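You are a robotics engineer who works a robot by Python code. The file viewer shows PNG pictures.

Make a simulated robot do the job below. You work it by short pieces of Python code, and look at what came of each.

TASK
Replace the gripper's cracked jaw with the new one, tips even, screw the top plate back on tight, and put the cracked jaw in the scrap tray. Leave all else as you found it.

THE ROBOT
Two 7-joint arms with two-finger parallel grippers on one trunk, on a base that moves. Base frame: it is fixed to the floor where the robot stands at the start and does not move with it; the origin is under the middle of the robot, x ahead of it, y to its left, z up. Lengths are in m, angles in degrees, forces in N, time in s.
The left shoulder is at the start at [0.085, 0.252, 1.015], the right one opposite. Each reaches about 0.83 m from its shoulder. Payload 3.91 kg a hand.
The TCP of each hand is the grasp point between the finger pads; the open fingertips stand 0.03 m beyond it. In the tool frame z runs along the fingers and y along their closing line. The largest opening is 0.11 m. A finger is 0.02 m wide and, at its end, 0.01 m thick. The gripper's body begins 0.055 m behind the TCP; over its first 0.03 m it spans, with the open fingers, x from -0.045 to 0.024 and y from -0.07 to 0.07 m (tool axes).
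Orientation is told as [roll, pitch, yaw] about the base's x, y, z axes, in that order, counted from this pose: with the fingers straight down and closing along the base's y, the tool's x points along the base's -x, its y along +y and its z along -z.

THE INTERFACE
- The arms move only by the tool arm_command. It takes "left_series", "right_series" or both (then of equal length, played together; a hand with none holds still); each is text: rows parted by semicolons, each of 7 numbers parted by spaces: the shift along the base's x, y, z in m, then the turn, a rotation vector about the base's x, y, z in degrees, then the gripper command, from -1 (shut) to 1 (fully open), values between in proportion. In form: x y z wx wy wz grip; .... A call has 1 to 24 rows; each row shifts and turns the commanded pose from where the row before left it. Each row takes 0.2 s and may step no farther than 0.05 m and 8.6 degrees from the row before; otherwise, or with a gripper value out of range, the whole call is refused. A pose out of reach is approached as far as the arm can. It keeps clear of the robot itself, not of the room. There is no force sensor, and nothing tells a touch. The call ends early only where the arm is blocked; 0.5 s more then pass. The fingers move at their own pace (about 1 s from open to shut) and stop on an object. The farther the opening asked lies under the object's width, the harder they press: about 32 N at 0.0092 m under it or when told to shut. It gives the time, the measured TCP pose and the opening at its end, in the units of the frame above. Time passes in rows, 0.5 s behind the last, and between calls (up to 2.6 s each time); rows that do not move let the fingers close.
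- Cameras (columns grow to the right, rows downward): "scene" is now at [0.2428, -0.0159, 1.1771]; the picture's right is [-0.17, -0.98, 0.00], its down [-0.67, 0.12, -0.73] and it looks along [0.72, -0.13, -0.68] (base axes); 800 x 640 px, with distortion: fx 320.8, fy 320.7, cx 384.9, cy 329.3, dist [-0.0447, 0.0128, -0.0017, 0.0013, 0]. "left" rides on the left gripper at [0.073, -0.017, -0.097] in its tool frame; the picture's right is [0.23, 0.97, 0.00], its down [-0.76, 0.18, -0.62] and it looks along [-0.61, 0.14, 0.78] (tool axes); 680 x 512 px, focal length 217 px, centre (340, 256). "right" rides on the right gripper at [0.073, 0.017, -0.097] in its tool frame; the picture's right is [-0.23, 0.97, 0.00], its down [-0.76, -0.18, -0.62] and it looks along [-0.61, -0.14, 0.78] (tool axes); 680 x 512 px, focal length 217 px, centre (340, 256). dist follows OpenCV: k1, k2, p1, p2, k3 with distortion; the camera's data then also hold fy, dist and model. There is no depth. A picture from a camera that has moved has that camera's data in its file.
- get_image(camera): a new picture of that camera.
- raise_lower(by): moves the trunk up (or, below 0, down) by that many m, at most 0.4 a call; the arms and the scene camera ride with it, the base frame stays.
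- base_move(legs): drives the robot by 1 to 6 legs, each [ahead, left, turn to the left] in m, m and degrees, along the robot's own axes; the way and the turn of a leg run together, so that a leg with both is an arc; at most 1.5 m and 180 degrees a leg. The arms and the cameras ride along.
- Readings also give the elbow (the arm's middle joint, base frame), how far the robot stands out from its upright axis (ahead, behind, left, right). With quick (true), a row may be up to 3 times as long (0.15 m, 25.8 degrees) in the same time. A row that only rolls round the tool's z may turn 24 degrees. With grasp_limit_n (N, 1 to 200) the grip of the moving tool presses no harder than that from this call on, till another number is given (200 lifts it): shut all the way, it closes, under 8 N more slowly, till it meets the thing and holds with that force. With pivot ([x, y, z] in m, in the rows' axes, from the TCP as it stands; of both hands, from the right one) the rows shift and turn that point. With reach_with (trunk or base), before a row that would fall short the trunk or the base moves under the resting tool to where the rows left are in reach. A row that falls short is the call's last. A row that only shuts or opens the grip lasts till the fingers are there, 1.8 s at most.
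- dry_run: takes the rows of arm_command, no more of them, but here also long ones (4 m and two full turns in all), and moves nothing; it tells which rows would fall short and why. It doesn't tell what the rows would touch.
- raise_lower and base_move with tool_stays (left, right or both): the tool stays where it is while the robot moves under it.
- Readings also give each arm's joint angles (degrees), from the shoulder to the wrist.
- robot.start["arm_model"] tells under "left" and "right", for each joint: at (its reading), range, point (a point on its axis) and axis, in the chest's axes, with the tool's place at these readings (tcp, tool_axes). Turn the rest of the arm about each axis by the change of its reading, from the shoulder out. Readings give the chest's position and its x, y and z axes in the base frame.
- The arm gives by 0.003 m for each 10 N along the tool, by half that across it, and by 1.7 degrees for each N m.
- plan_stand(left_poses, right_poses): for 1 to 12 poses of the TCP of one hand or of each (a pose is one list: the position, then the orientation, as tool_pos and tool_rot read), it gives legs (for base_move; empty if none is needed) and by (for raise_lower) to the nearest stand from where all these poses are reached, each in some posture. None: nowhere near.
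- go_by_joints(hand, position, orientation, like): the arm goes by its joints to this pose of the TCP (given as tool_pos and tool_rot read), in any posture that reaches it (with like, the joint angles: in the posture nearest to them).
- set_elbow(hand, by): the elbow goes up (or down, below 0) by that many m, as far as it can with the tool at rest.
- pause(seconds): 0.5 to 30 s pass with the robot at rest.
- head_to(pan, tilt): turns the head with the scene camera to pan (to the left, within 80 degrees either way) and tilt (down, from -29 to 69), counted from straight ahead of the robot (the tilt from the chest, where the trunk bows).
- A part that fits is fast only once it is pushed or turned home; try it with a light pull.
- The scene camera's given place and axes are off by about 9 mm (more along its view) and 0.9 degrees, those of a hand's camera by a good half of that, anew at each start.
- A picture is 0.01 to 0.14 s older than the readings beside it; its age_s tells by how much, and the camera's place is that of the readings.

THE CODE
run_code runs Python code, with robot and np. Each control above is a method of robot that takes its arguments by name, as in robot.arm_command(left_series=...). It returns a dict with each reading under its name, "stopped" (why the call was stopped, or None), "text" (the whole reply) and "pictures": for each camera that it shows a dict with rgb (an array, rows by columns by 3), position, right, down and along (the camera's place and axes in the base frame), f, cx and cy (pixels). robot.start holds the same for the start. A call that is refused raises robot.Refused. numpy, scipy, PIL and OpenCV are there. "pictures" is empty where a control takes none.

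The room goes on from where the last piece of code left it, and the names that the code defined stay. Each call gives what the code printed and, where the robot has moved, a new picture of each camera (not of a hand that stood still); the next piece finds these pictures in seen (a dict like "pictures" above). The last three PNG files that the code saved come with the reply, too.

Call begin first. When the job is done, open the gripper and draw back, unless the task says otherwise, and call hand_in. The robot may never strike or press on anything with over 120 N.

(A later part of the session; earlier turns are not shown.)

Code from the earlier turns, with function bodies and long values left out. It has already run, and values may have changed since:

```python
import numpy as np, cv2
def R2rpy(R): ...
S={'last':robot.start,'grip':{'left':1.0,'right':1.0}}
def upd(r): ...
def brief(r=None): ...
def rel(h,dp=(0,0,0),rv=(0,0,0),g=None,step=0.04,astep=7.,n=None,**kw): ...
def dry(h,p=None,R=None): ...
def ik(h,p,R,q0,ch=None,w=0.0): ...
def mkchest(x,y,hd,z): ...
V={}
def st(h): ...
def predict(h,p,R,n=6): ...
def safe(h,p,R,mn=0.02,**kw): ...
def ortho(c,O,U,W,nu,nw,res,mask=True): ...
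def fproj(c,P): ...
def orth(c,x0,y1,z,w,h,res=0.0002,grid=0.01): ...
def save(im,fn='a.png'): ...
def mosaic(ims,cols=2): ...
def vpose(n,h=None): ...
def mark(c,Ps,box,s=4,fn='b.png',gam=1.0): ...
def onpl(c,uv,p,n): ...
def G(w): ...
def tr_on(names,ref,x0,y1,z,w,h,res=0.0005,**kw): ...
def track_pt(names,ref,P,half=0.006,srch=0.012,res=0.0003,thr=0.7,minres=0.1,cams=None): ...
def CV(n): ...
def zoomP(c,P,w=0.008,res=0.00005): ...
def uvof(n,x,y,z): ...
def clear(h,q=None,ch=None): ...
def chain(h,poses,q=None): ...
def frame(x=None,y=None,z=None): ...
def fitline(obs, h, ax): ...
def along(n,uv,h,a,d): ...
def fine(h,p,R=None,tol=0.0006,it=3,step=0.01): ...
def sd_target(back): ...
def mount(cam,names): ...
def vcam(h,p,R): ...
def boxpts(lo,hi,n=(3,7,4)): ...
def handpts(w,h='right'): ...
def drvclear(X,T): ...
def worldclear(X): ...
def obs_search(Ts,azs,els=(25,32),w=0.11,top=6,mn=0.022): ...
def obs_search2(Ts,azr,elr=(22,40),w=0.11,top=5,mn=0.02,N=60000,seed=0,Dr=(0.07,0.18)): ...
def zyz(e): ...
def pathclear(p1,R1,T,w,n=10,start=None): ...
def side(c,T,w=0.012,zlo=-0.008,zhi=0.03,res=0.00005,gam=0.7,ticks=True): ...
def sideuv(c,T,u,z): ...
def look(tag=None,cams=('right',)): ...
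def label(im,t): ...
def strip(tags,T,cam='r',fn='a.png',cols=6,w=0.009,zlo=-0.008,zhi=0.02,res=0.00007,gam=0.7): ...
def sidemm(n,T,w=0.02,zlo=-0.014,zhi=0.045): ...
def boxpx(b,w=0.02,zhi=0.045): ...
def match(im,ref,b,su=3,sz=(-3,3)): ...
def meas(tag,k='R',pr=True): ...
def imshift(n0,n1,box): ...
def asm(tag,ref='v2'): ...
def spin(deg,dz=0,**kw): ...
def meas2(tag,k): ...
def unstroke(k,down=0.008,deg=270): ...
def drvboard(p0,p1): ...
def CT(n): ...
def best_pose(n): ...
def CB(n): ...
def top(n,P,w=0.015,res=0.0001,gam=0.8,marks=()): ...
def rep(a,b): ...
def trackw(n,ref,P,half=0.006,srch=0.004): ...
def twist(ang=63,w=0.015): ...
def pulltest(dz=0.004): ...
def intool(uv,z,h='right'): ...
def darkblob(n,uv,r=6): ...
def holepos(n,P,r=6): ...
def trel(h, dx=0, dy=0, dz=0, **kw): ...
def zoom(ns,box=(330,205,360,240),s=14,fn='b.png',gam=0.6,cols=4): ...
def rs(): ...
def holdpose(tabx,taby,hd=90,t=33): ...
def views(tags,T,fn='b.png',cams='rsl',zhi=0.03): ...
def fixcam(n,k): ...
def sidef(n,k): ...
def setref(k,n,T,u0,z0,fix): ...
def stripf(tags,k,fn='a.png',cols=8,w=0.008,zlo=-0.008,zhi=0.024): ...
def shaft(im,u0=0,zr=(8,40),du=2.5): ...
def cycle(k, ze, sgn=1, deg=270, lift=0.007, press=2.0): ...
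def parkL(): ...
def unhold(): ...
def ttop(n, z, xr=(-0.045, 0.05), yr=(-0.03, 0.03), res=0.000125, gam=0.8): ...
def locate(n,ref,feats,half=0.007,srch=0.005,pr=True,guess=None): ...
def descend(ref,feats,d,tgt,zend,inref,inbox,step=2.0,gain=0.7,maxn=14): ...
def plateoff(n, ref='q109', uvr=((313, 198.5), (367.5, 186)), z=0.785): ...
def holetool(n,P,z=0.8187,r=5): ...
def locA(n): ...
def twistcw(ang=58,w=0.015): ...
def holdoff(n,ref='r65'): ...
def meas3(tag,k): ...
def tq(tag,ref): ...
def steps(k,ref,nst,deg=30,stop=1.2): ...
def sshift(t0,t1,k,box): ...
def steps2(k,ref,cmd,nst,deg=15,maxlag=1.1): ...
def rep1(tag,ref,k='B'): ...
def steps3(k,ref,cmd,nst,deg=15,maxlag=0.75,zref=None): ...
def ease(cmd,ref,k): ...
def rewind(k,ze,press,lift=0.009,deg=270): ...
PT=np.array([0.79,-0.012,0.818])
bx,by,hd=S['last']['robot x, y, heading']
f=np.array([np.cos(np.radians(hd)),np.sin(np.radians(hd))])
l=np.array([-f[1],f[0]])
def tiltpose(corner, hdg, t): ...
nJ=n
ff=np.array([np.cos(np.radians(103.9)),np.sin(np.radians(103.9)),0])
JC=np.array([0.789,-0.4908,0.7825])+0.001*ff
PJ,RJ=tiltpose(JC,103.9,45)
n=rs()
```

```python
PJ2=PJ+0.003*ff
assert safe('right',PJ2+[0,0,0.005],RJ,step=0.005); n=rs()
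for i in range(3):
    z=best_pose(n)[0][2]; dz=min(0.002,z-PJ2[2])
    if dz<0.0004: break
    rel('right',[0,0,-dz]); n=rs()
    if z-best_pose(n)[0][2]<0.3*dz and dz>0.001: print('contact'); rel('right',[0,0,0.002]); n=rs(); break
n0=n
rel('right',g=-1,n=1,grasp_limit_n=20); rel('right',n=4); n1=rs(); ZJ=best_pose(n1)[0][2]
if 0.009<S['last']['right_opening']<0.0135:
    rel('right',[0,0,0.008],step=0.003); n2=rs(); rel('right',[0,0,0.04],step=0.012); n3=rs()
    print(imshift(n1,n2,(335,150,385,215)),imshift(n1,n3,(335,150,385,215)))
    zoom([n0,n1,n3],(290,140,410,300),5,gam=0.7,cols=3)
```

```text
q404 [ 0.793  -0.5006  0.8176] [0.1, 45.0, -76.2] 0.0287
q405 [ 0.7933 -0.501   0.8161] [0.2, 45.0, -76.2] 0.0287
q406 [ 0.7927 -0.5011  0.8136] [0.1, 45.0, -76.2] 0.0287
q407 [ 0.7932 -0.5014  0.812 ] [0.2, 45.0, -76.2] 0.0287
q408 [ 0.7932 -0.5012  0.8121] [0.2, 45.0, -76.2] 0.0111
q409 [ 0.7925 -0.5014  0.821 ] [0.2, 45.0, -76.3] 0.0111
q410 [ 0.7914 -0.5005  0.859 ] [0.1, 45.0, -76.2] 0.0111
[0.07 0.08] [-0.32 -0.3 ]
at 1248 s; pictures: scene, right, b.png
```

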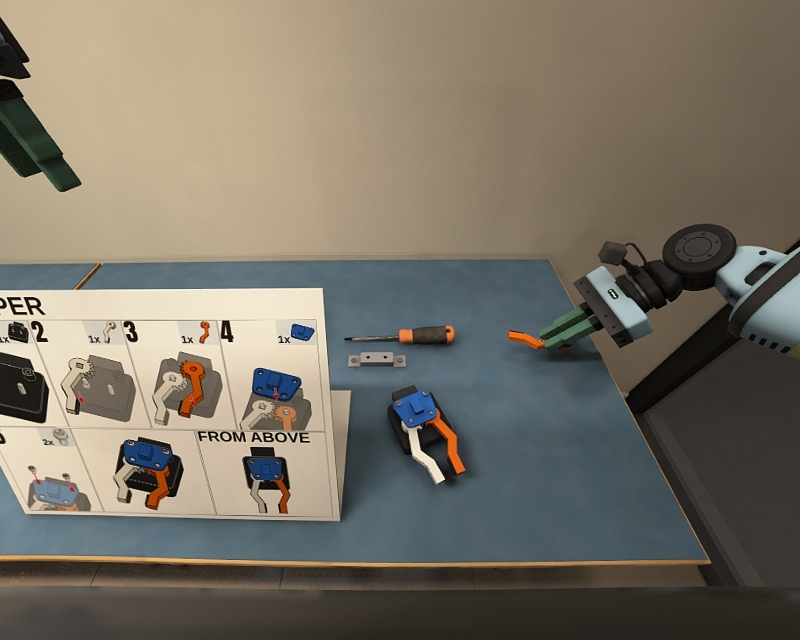

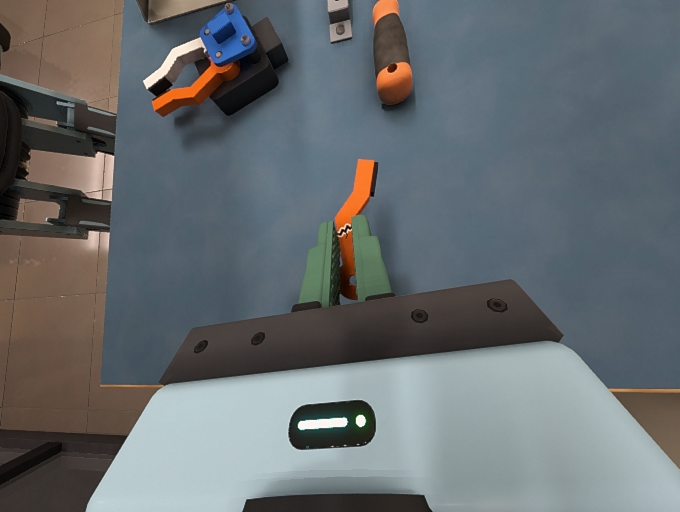

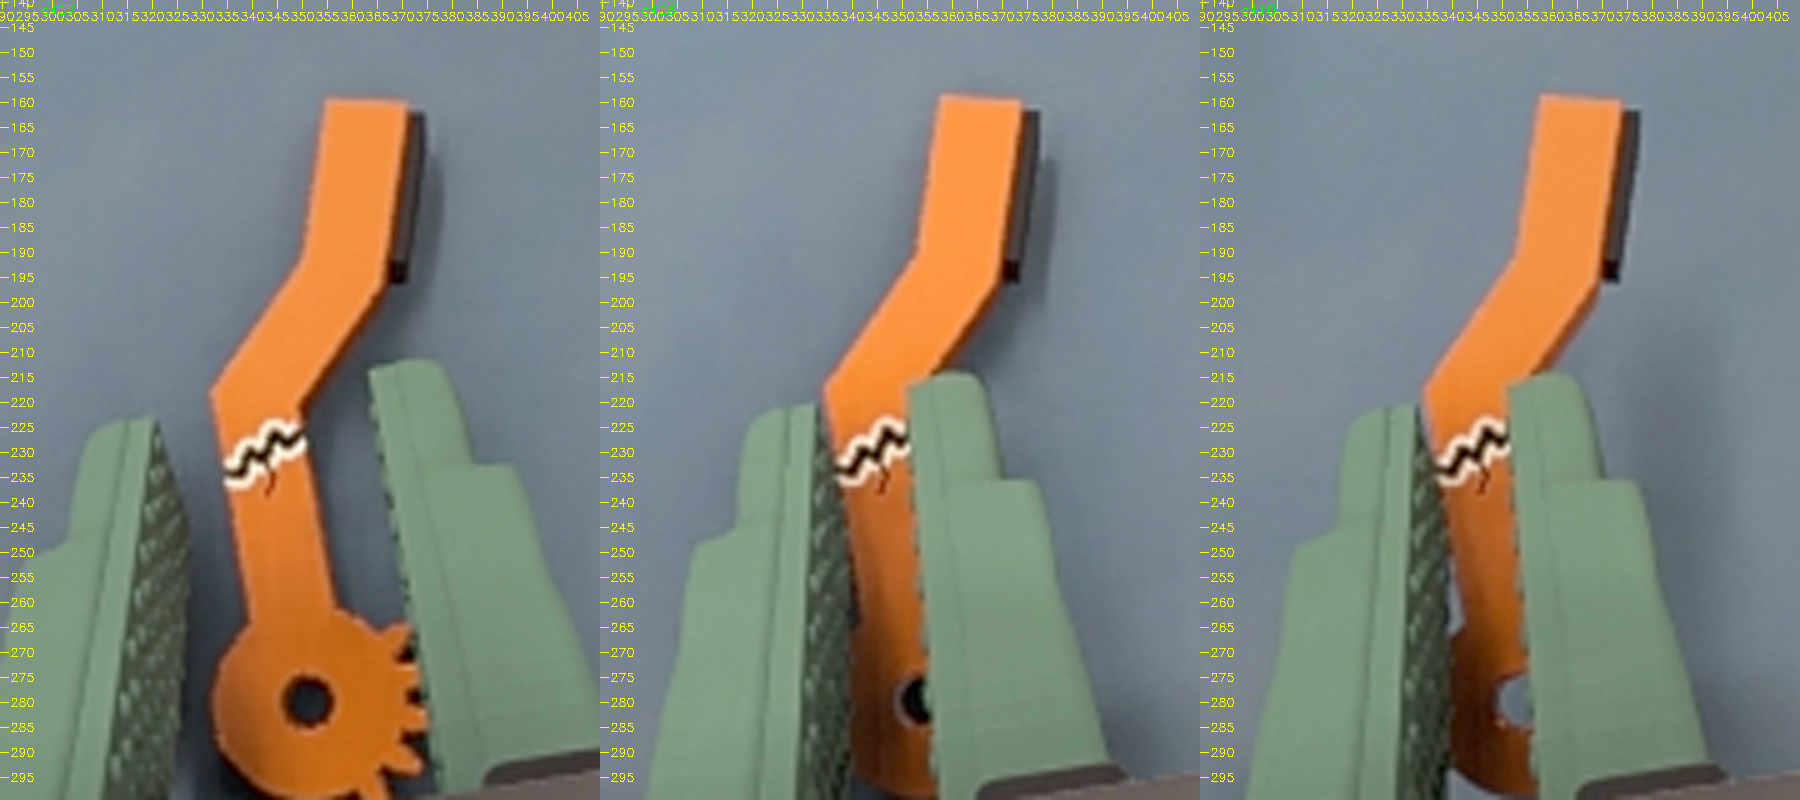

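```python
INJ=n3
PT,RT=tiltpose([0.782,-0.018,0.7825],98,45); print(PT,ZJ)
assert safe('right',[0.795,-0.47,0.89],RJ,step=0.015)
assert safe('right',[0.795,-0.28,0.89],RT,step=0.03,mn=0.04); st('right')
assert safe('right',[0.792,-0.13,0.885],RT,step=0.025,mn=0.04); st('right'); n=rs()
print(imshift(INJ,n,(335,150,385,215)))
save(top(n,[0.775,0.0,0.783],w=0.13,res=0.0003),'a.png')
print(predict('right',PT+[0,0,0.07],RT),dry('right',PT+[0,0,0.07],RT)[:200]); print(predict('right',PT+[0,0,0.003],RT),dry('right',PT+[0,0,0.003],RT)[:200])
```

```text
[ 0.78406662 -0.03270473  0.81149138] 0.8120672884995788
right [0.796, -0.2797, 0.8925] [-0.8, 44.8, -82.5] 0.0111 q [112.1, 34.0, -87.2, 86.1, 115.5, -54.4, 131.1] elb [0.6393, -0.664, 1.0425] {'up': 0.382, 'fore': 0.222, 'wr': 0.204, 'body': 0.173, 'fing': 0.169, 'cam': 0.181, 'tab': 0.178}
right [0.7916, -0.1312, 0.8821] [0.6, 45.4, -81.9] 0.0111 q [111.8, 11.2, -88.1, 69.0, 110.7, -49.9, 136.9] elb [0.6586, -0.534, 1.0375] {'up': 0.291, 'fore': 0.121, 'wr': 0.132, 'body': 0.106, 'fing': 0.13, 'cam': 0.145, 'tab': 0.167}
q411 [ 0.792  -0.1312  0.8828] [0.6, 45.4, -81.9] 0.0111
[ 0.16 -0.24]
(np.float64(0.059), np.float64(0.0028666088508255134), array([111.7686389 ,  -8.13084399, -87.13514192,  46.28582051,
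       111.90210352, -52.00403381, 133.07578279])) every row is in reach
(np.float64(0.07), np.float64(0.005323464492165521), array([105.04373374, -11.02601617, -87.4584831 ,  38.95140636,
       111.67204885, -49.6423176 , 125.26310954])) every row is in reach
at 1252 s; pictures: scene, right, a.png
```

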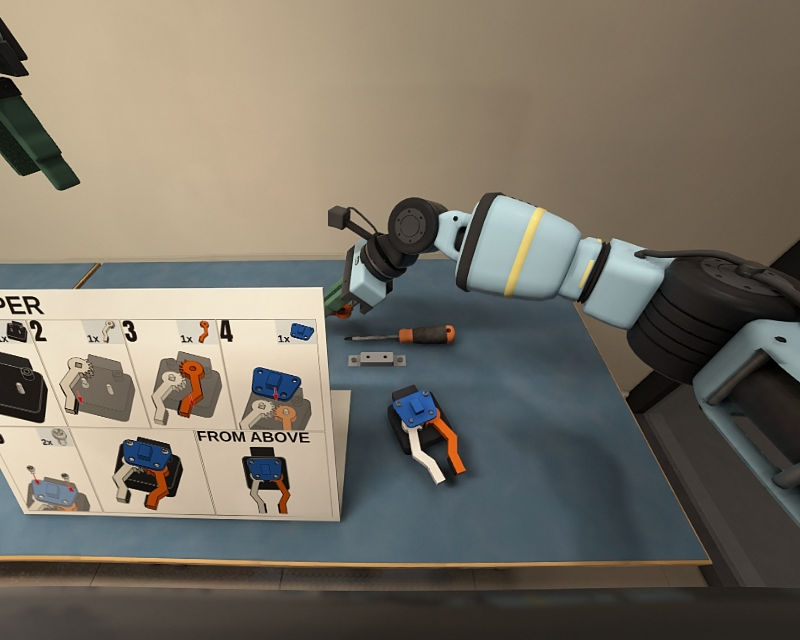

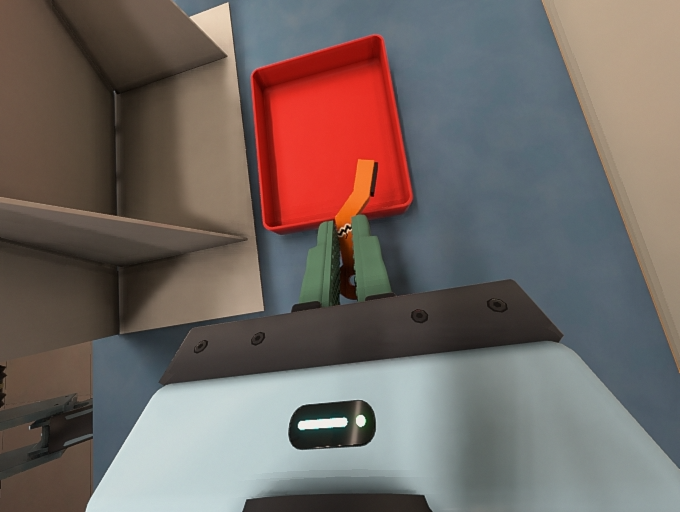

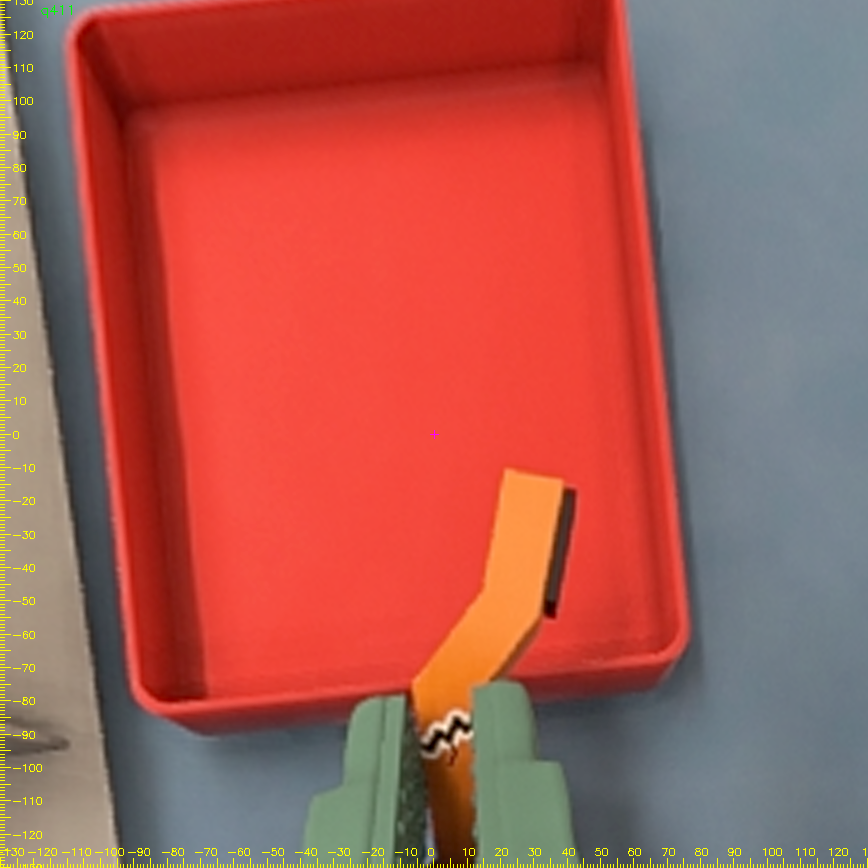

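```python
PT,RT=tiltpose([0.780,-0.014,0.7825],98,45)
assert safe('right',PT+[0,0,0.055],RT,step=0.02,mn=0.035); st('right'); n=rs()
assert safe('right',PT+[0,0,0.025],RT,step=0.008,mn=0.035); n=rs(); tl=look(cams=('left',)); st('right')
save(top(n,[0.78,-0.01,0.783],w=0.09,res=0.00025),'a.png')
zoom([tl+'l'],(130,90,360,240),5,gam=0.7,cols=1)
```

```text
right [0.7822, -0.028, 0.8685] [-0.2, 44.9, -81.9] 0.0111 q [109.4, -9.9, -86.5, 43.0, 111.2, -52.2, 130.7] elb [0.628, -0.4145, 1.0295] {'up': 0.171, 'fore': 0.056, 'wr': 0.114, 'body': 0.109, 'fing': 0.14, 'cam': 0.153, 'tab': 0.155}
q412 [ 0.7821 -0.0279  0.8692] [-0.2, 44.9, -81.9] 0.0111
q413 [ 0.7816 -0.028   0.8357] [-0.2, 44.9, -81.9] 0.0111
right [0.7818, -0.0288, 0.835] [-0.2, 44.9, -81.9] 0.0111 q [105.9, -11.4, -85.9, 39.2, 110.4, -51.3, 126.8] elb [0.6226, -0.407, 1.0131] {'up': 0.162, 'fore': 0.061, 'wr': 0.125, 'body': 0.125, 'fing': 0.157, 'cam': 0.165, 'tab': 0.123}
at 1255 s; pictures: scene, right, a.png, b.png
```

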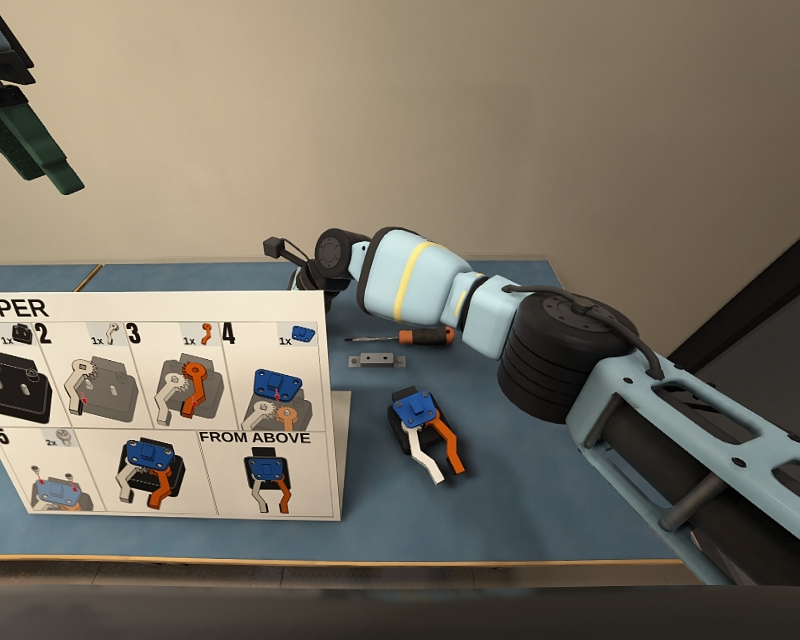

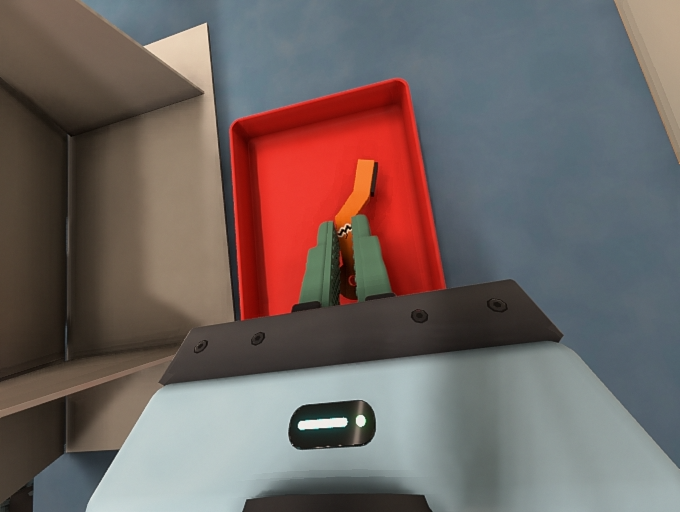

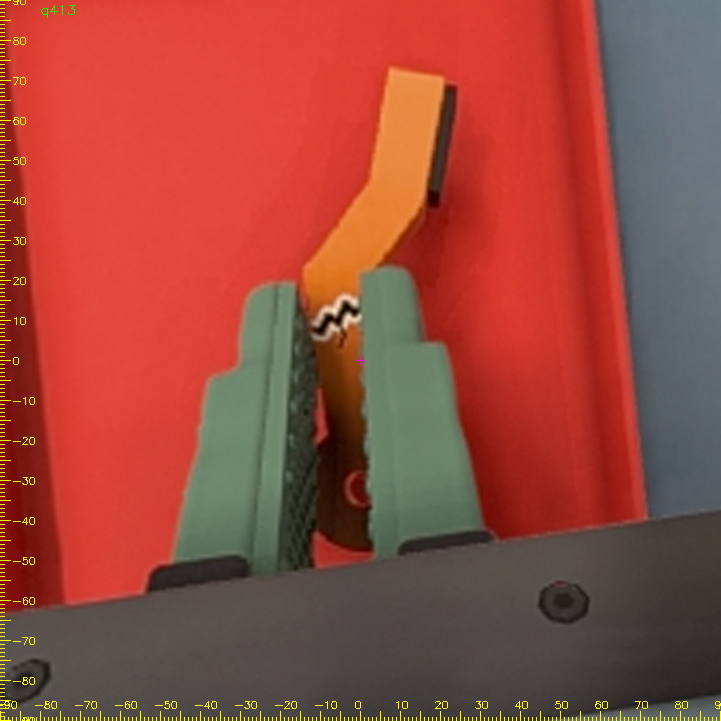

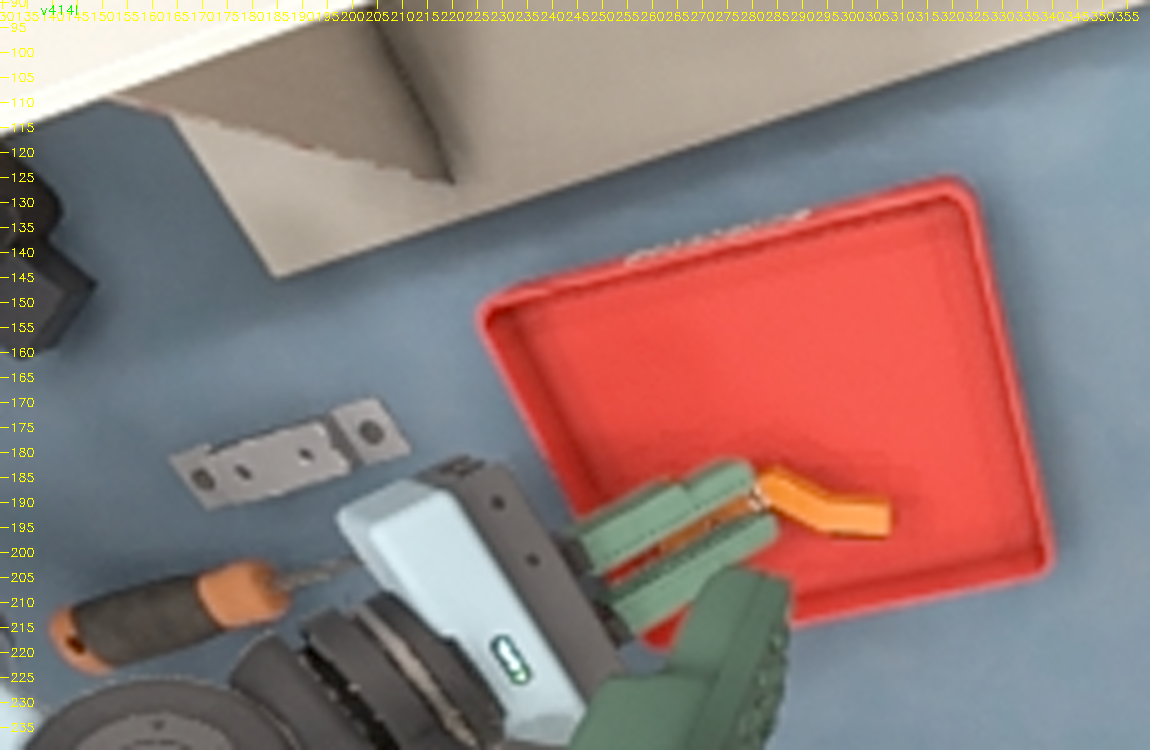

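```python
INJ=n; TRAYREF=tl
rel('right',[0,0,0.8215-best_pose(n)[0][2]],step=0.004); n=rs(); st_=0
for i in range(8):
    z=best_pose(n)[0][2]; rel('right',[0,0,-0.0015]); n=rs(); z2=best_pose(n)[0][2]; sh=imshift(INJ,n,(350,150,385,200)); print('   ',sh)
    st_=st_+1 if z-z2<0.0005 else 0
    if (st_>=1 and z2<0.818) or z2<0.8135 or st_>=2: break
t2=look(cams=('left',)); print('tray',imshift(TRAYREF+'l',t2+'l',(222,120,345,175)))
if z2<0.8185:
    rel('right',g=G(0.028),n=8); n1=rs(); rel('right',[0,0,0.015],step=0.004); n2=rs()
    zoom([n,n1,n2],(290,140,410,300),5,gam=0.7,cols=3)
```

```text
q415 [ 0.7831 -0.0288  0.8201] [-0.2, 44.9, -81.9] 0.0111
q416 [ 0.7829 -0.0285  0.8202] [-0.2, 44.9, -81.9] 0.0111
    [ 0.04 -0.09]
q417 [ 0.7808 -0.0298  0.8174] [-0.2, 44.9, -81.9] 0.0111
    [ 0.02 -0.1 ]
q418 [ 0.7824 -0.0291  0.8158] [-0.2, 44.9, -81.9] 0.0111
    [ 0.   -0.08]
q419 [ 0.7825 -0.0289  0.8156] [0.0, 44.9, -81.8] 0.0111
    [-0.01 -0.07]
tray [0.07 0.06]
q421 [ 0.7821 -0.0284  0.8156] [0.0, 44.9, -81.8] 0.0281
q422 [ 0.7825 -0.0287  0.8297] [-0.1, 45.0, -81.9] 0.0281
at 1262 s; pictures: scene, right, b.png
```

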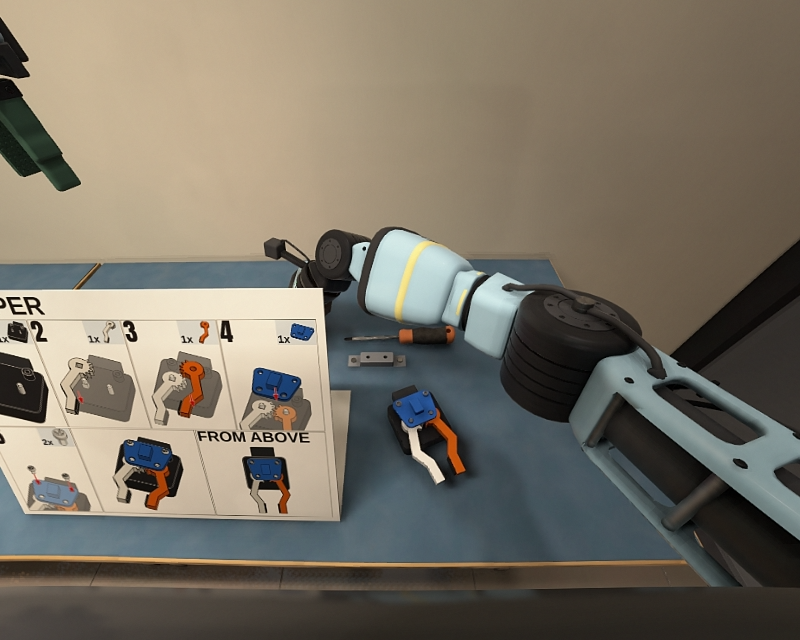

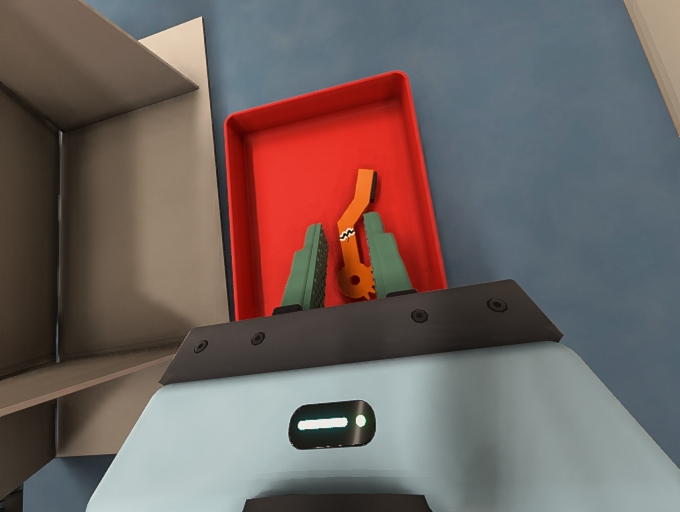

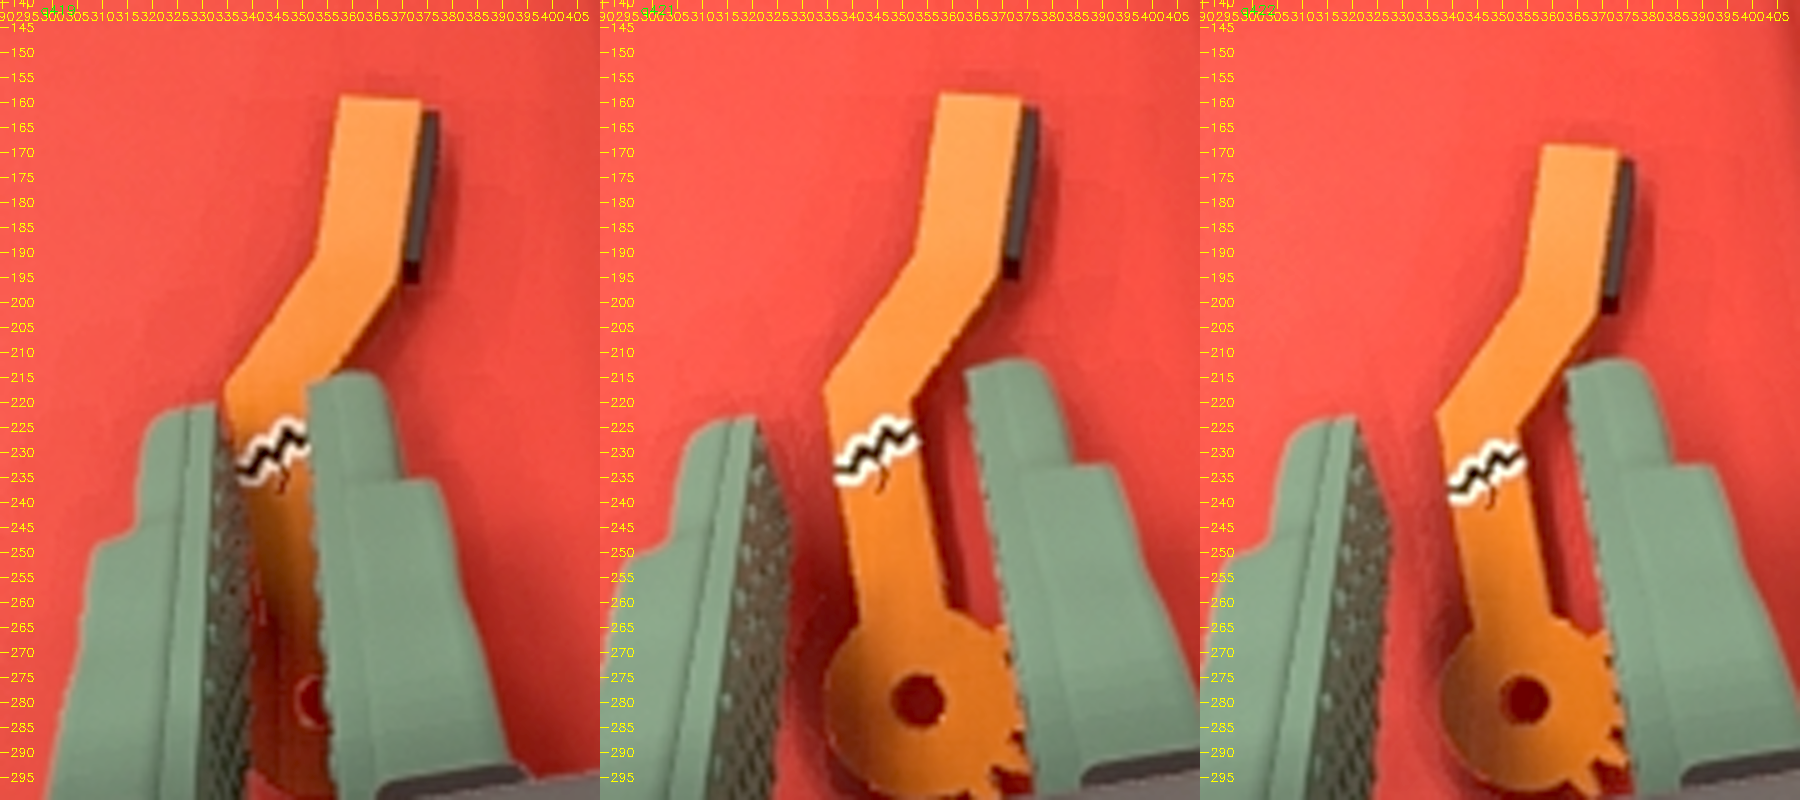

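```python
assert safe('right',[0.788,-0.05,0.88],RT,step=0.015,mn=0.035)
assert safe('right',[0.792,-0.14,0.89],RT,step=0.025,mn=0.035); nT=rs()
assert safe('right',[0.79,-0.36,0.92],RT,step=0.035,mn=0.04)
assert safe('right',[0.72,-0.40,0.93],[0,0,0],step=0.03,g=G(0.11))
assert safe('right',[0.672,-0.285,0.90],[0,0,30],step=0.025,mn=0.03); rel('right',n=2); n=rs(); st('right')
# upright view in the assembly's own axes
def asmview(n,c0=(0.6365,-0.2915),hdg=210.4,z=0.812,res=0.00016):
    fw=np.array([np.cos(np.radians(hdg)),np.sin(np.radians(hdg)),0]); rt=np.array([fw[1],-fw[0],0]); O=np.r_[c0,z]+0.1*fw-0.05*rt
    im=(255*(ortho(CB(n),O,rt,-fw,int(0.1/res)+1,int(0.17/res)+1,res,mask=False)[0]/255.)**0.8).astype(np.uint8)
    im[::6,int(0.05/res)]=(255,0,255)
    for k in range(-50,51,10): cv2.putText(im,str(k),(int((k/1000+0.05)/res)-8,20),0,0.4,(255,255,0),1); cv2.line(im,(int((k/1000+0.05)/res),24),(int((k/1000+0.05)/res),34),(255,255,0),1)
    return im
save(mosaic([asmview('r8',c0=(0.6374,-0.2933)),asmview(n)],2),'a.png'); save(V[nT]['rgb'],'c.png')
```

```text
q423 [ 0.792  -0.1424  0.8898] [0.1, 44.9, -81.8] 0.0281
q424 [ 0.6746 -0.2848  0.9005] [0.0, -0.2, 30.0] 0.1101
right [0.6748, -0.2847, 0.9004] [0.0, -0.2, 30.0] 0.1101 q [122.6, 21.3, -92.6, 105.7, 91.3, -87.7, 62.6] elb [0.6591, -0.5931, 1.1042] {'up': 0.348, 'fore': 0.052, 'wr': 0.062, 'body': 0.041, 'fing': 0.056, 'cam': 0.096, 'tab': 0.187}
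at 1272 s; pictures: scene, right, a.png, c.png
```

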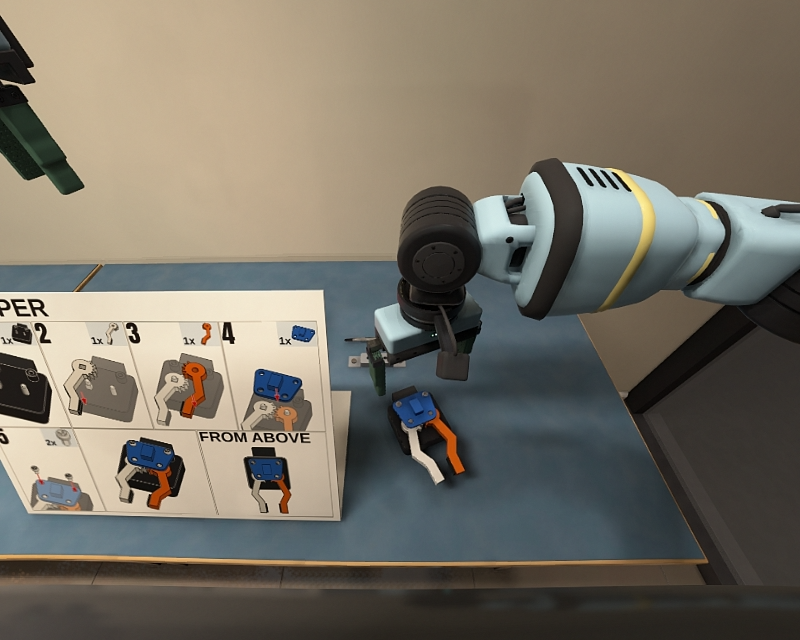

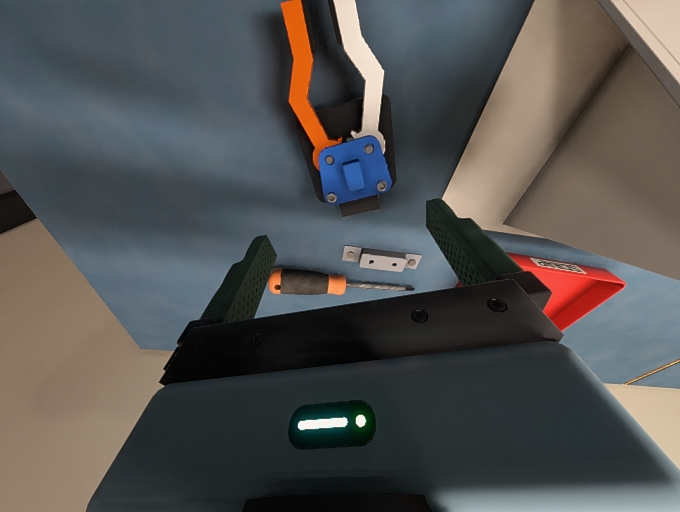

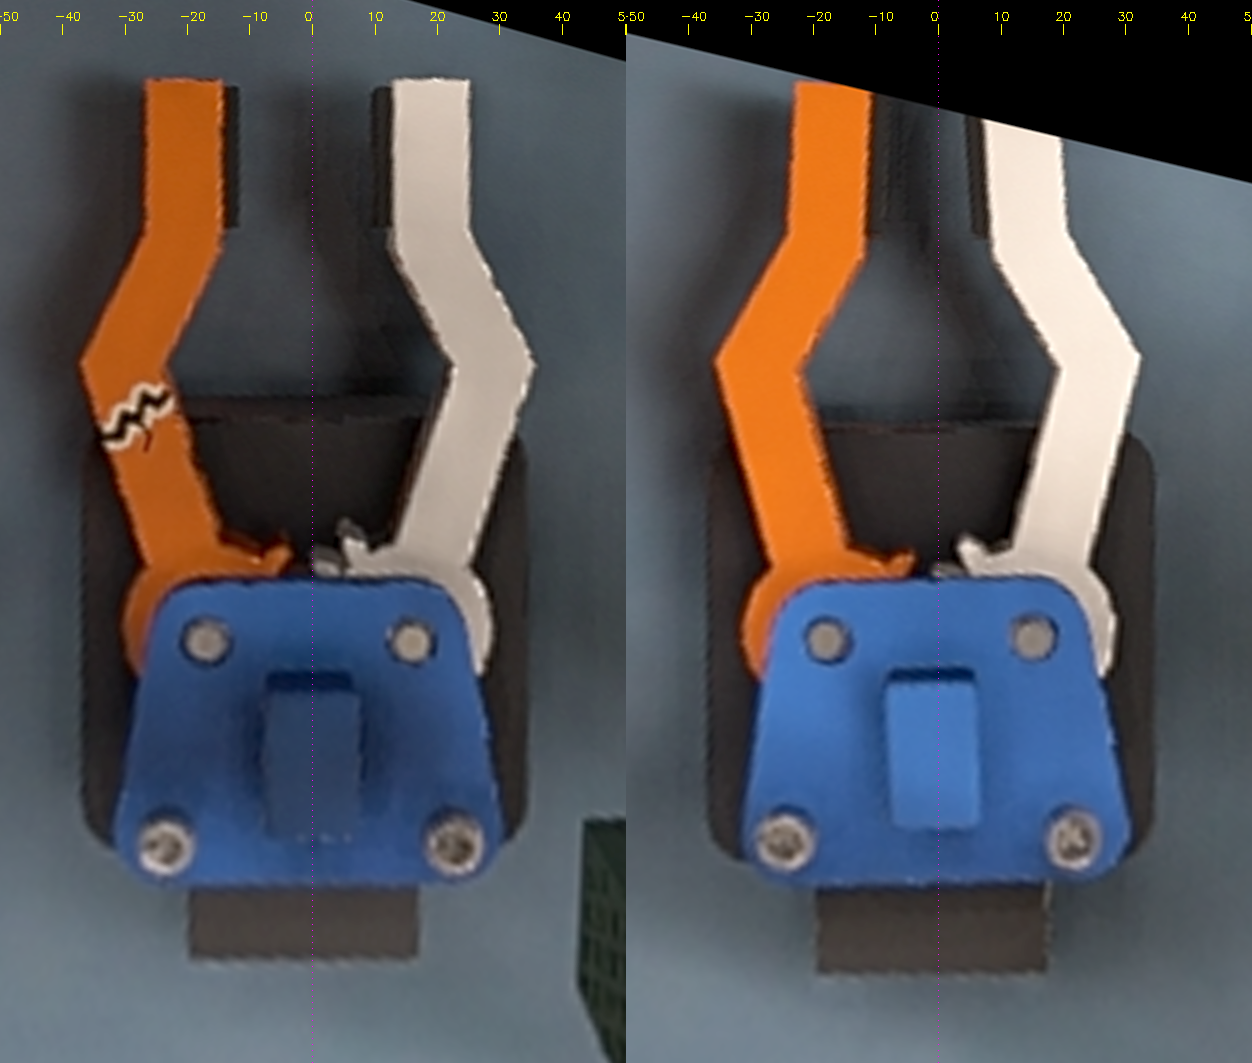

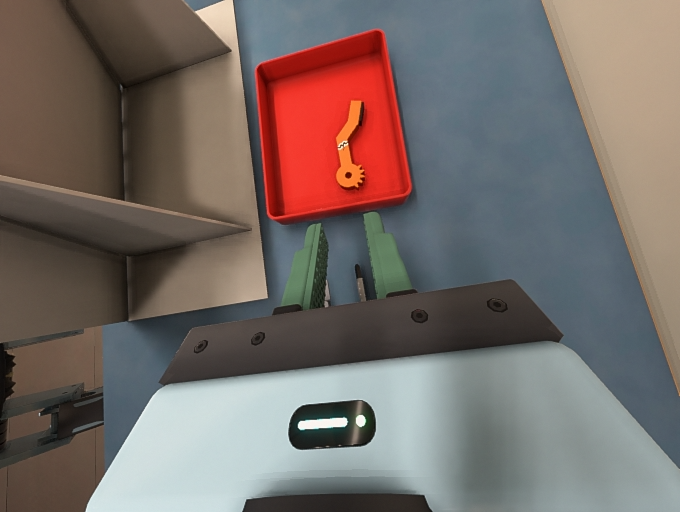

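```python
assert safe('right',[0.67,-0.40,0.96],[0,0,10],step=0.03,g=1)
assert safe('right',[0.62,-0.52,1.08],[0,0,8],step=0.035,g=1)
assert safe('left',[0.68,0.14,1.20],[0,0,-10],step=0.03,g=1,mn=0.05)
rel('left',n=3); upd(robot.pause(seconds=2.0)); brief()
tl=look(cams=('right','left','scene'))
save(mosaic([top(k,[0.70,-0.20,0.79],w=0.25,res=0.0006) for k in ['r2',tl+'r']],2),'a.png')
```

```text
left [0.6808, 0.1423, 1.2019] [0.0, -0.1, -10.3] open 0.1101 q [162.2, 46.6, -103.0, 71.1, 111.7, -115.5, 7.6] elb [0.4144, 0.1984, 1.2487]
right [0.62, -0.5231, 1.0797] [-0.2, -0.3, 8.3] open 0.1101 q [141.4, 61.4, -77.1, 126.2, 117.2, -108.4, 70.5] elb [0.538, -0.795, 1.1602]
stopped: None | t 1278.9 | base [0.2196, -0.3091, 8.6] chest [0.2751, -0.3015, 1.0976] travel [-0.352, 0.162]
at 1279 s; pictures: scene, right, left, a.png
```

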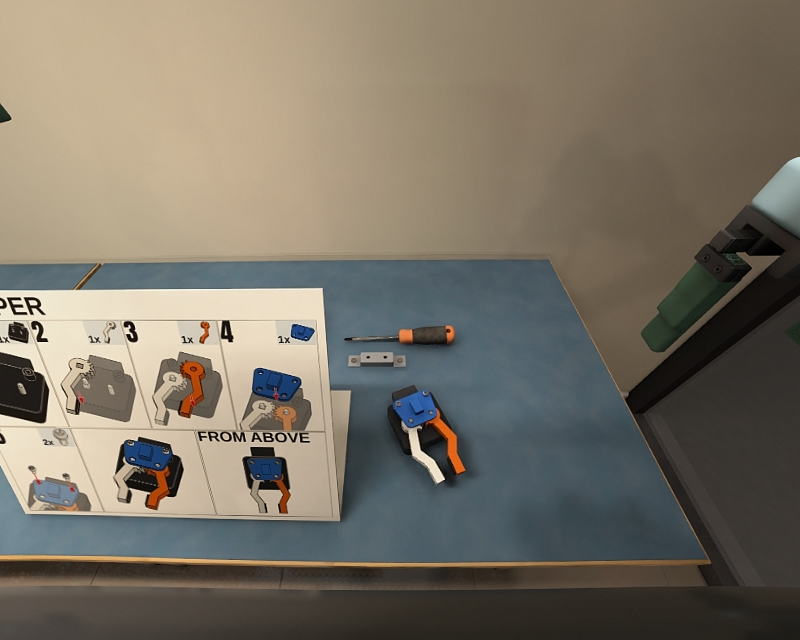

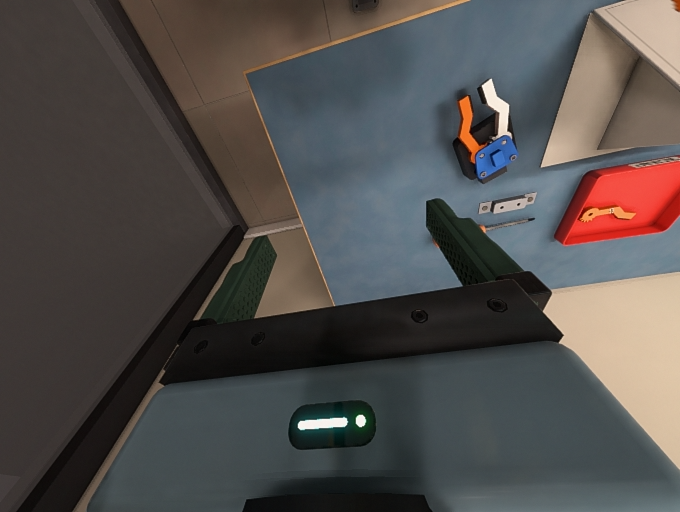

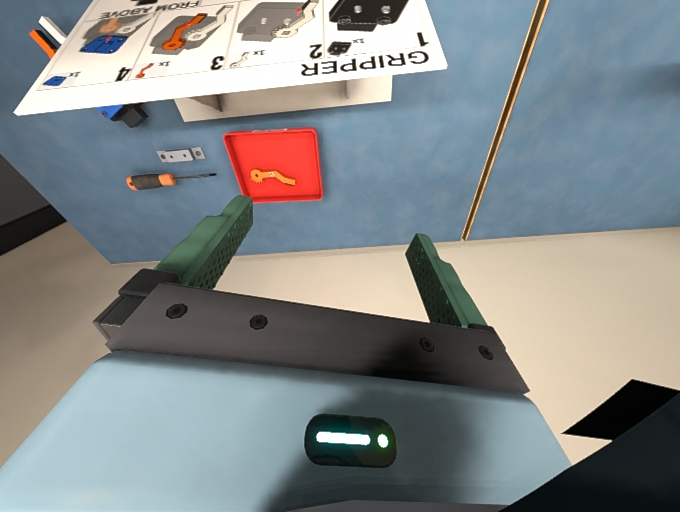

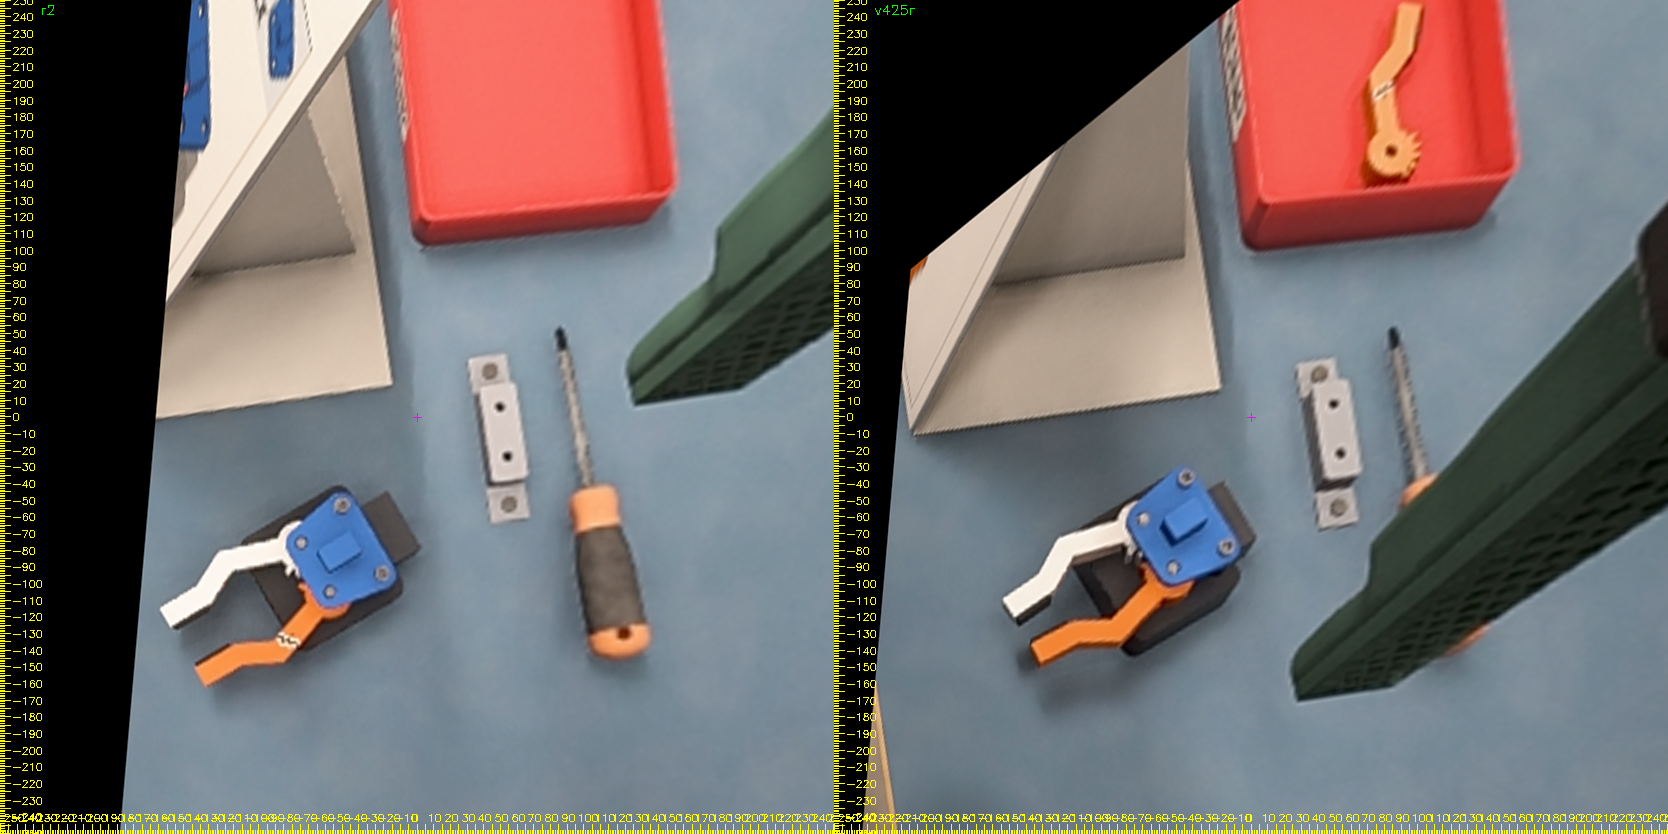

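Request:
hand_in()

```text
Handed in.
```

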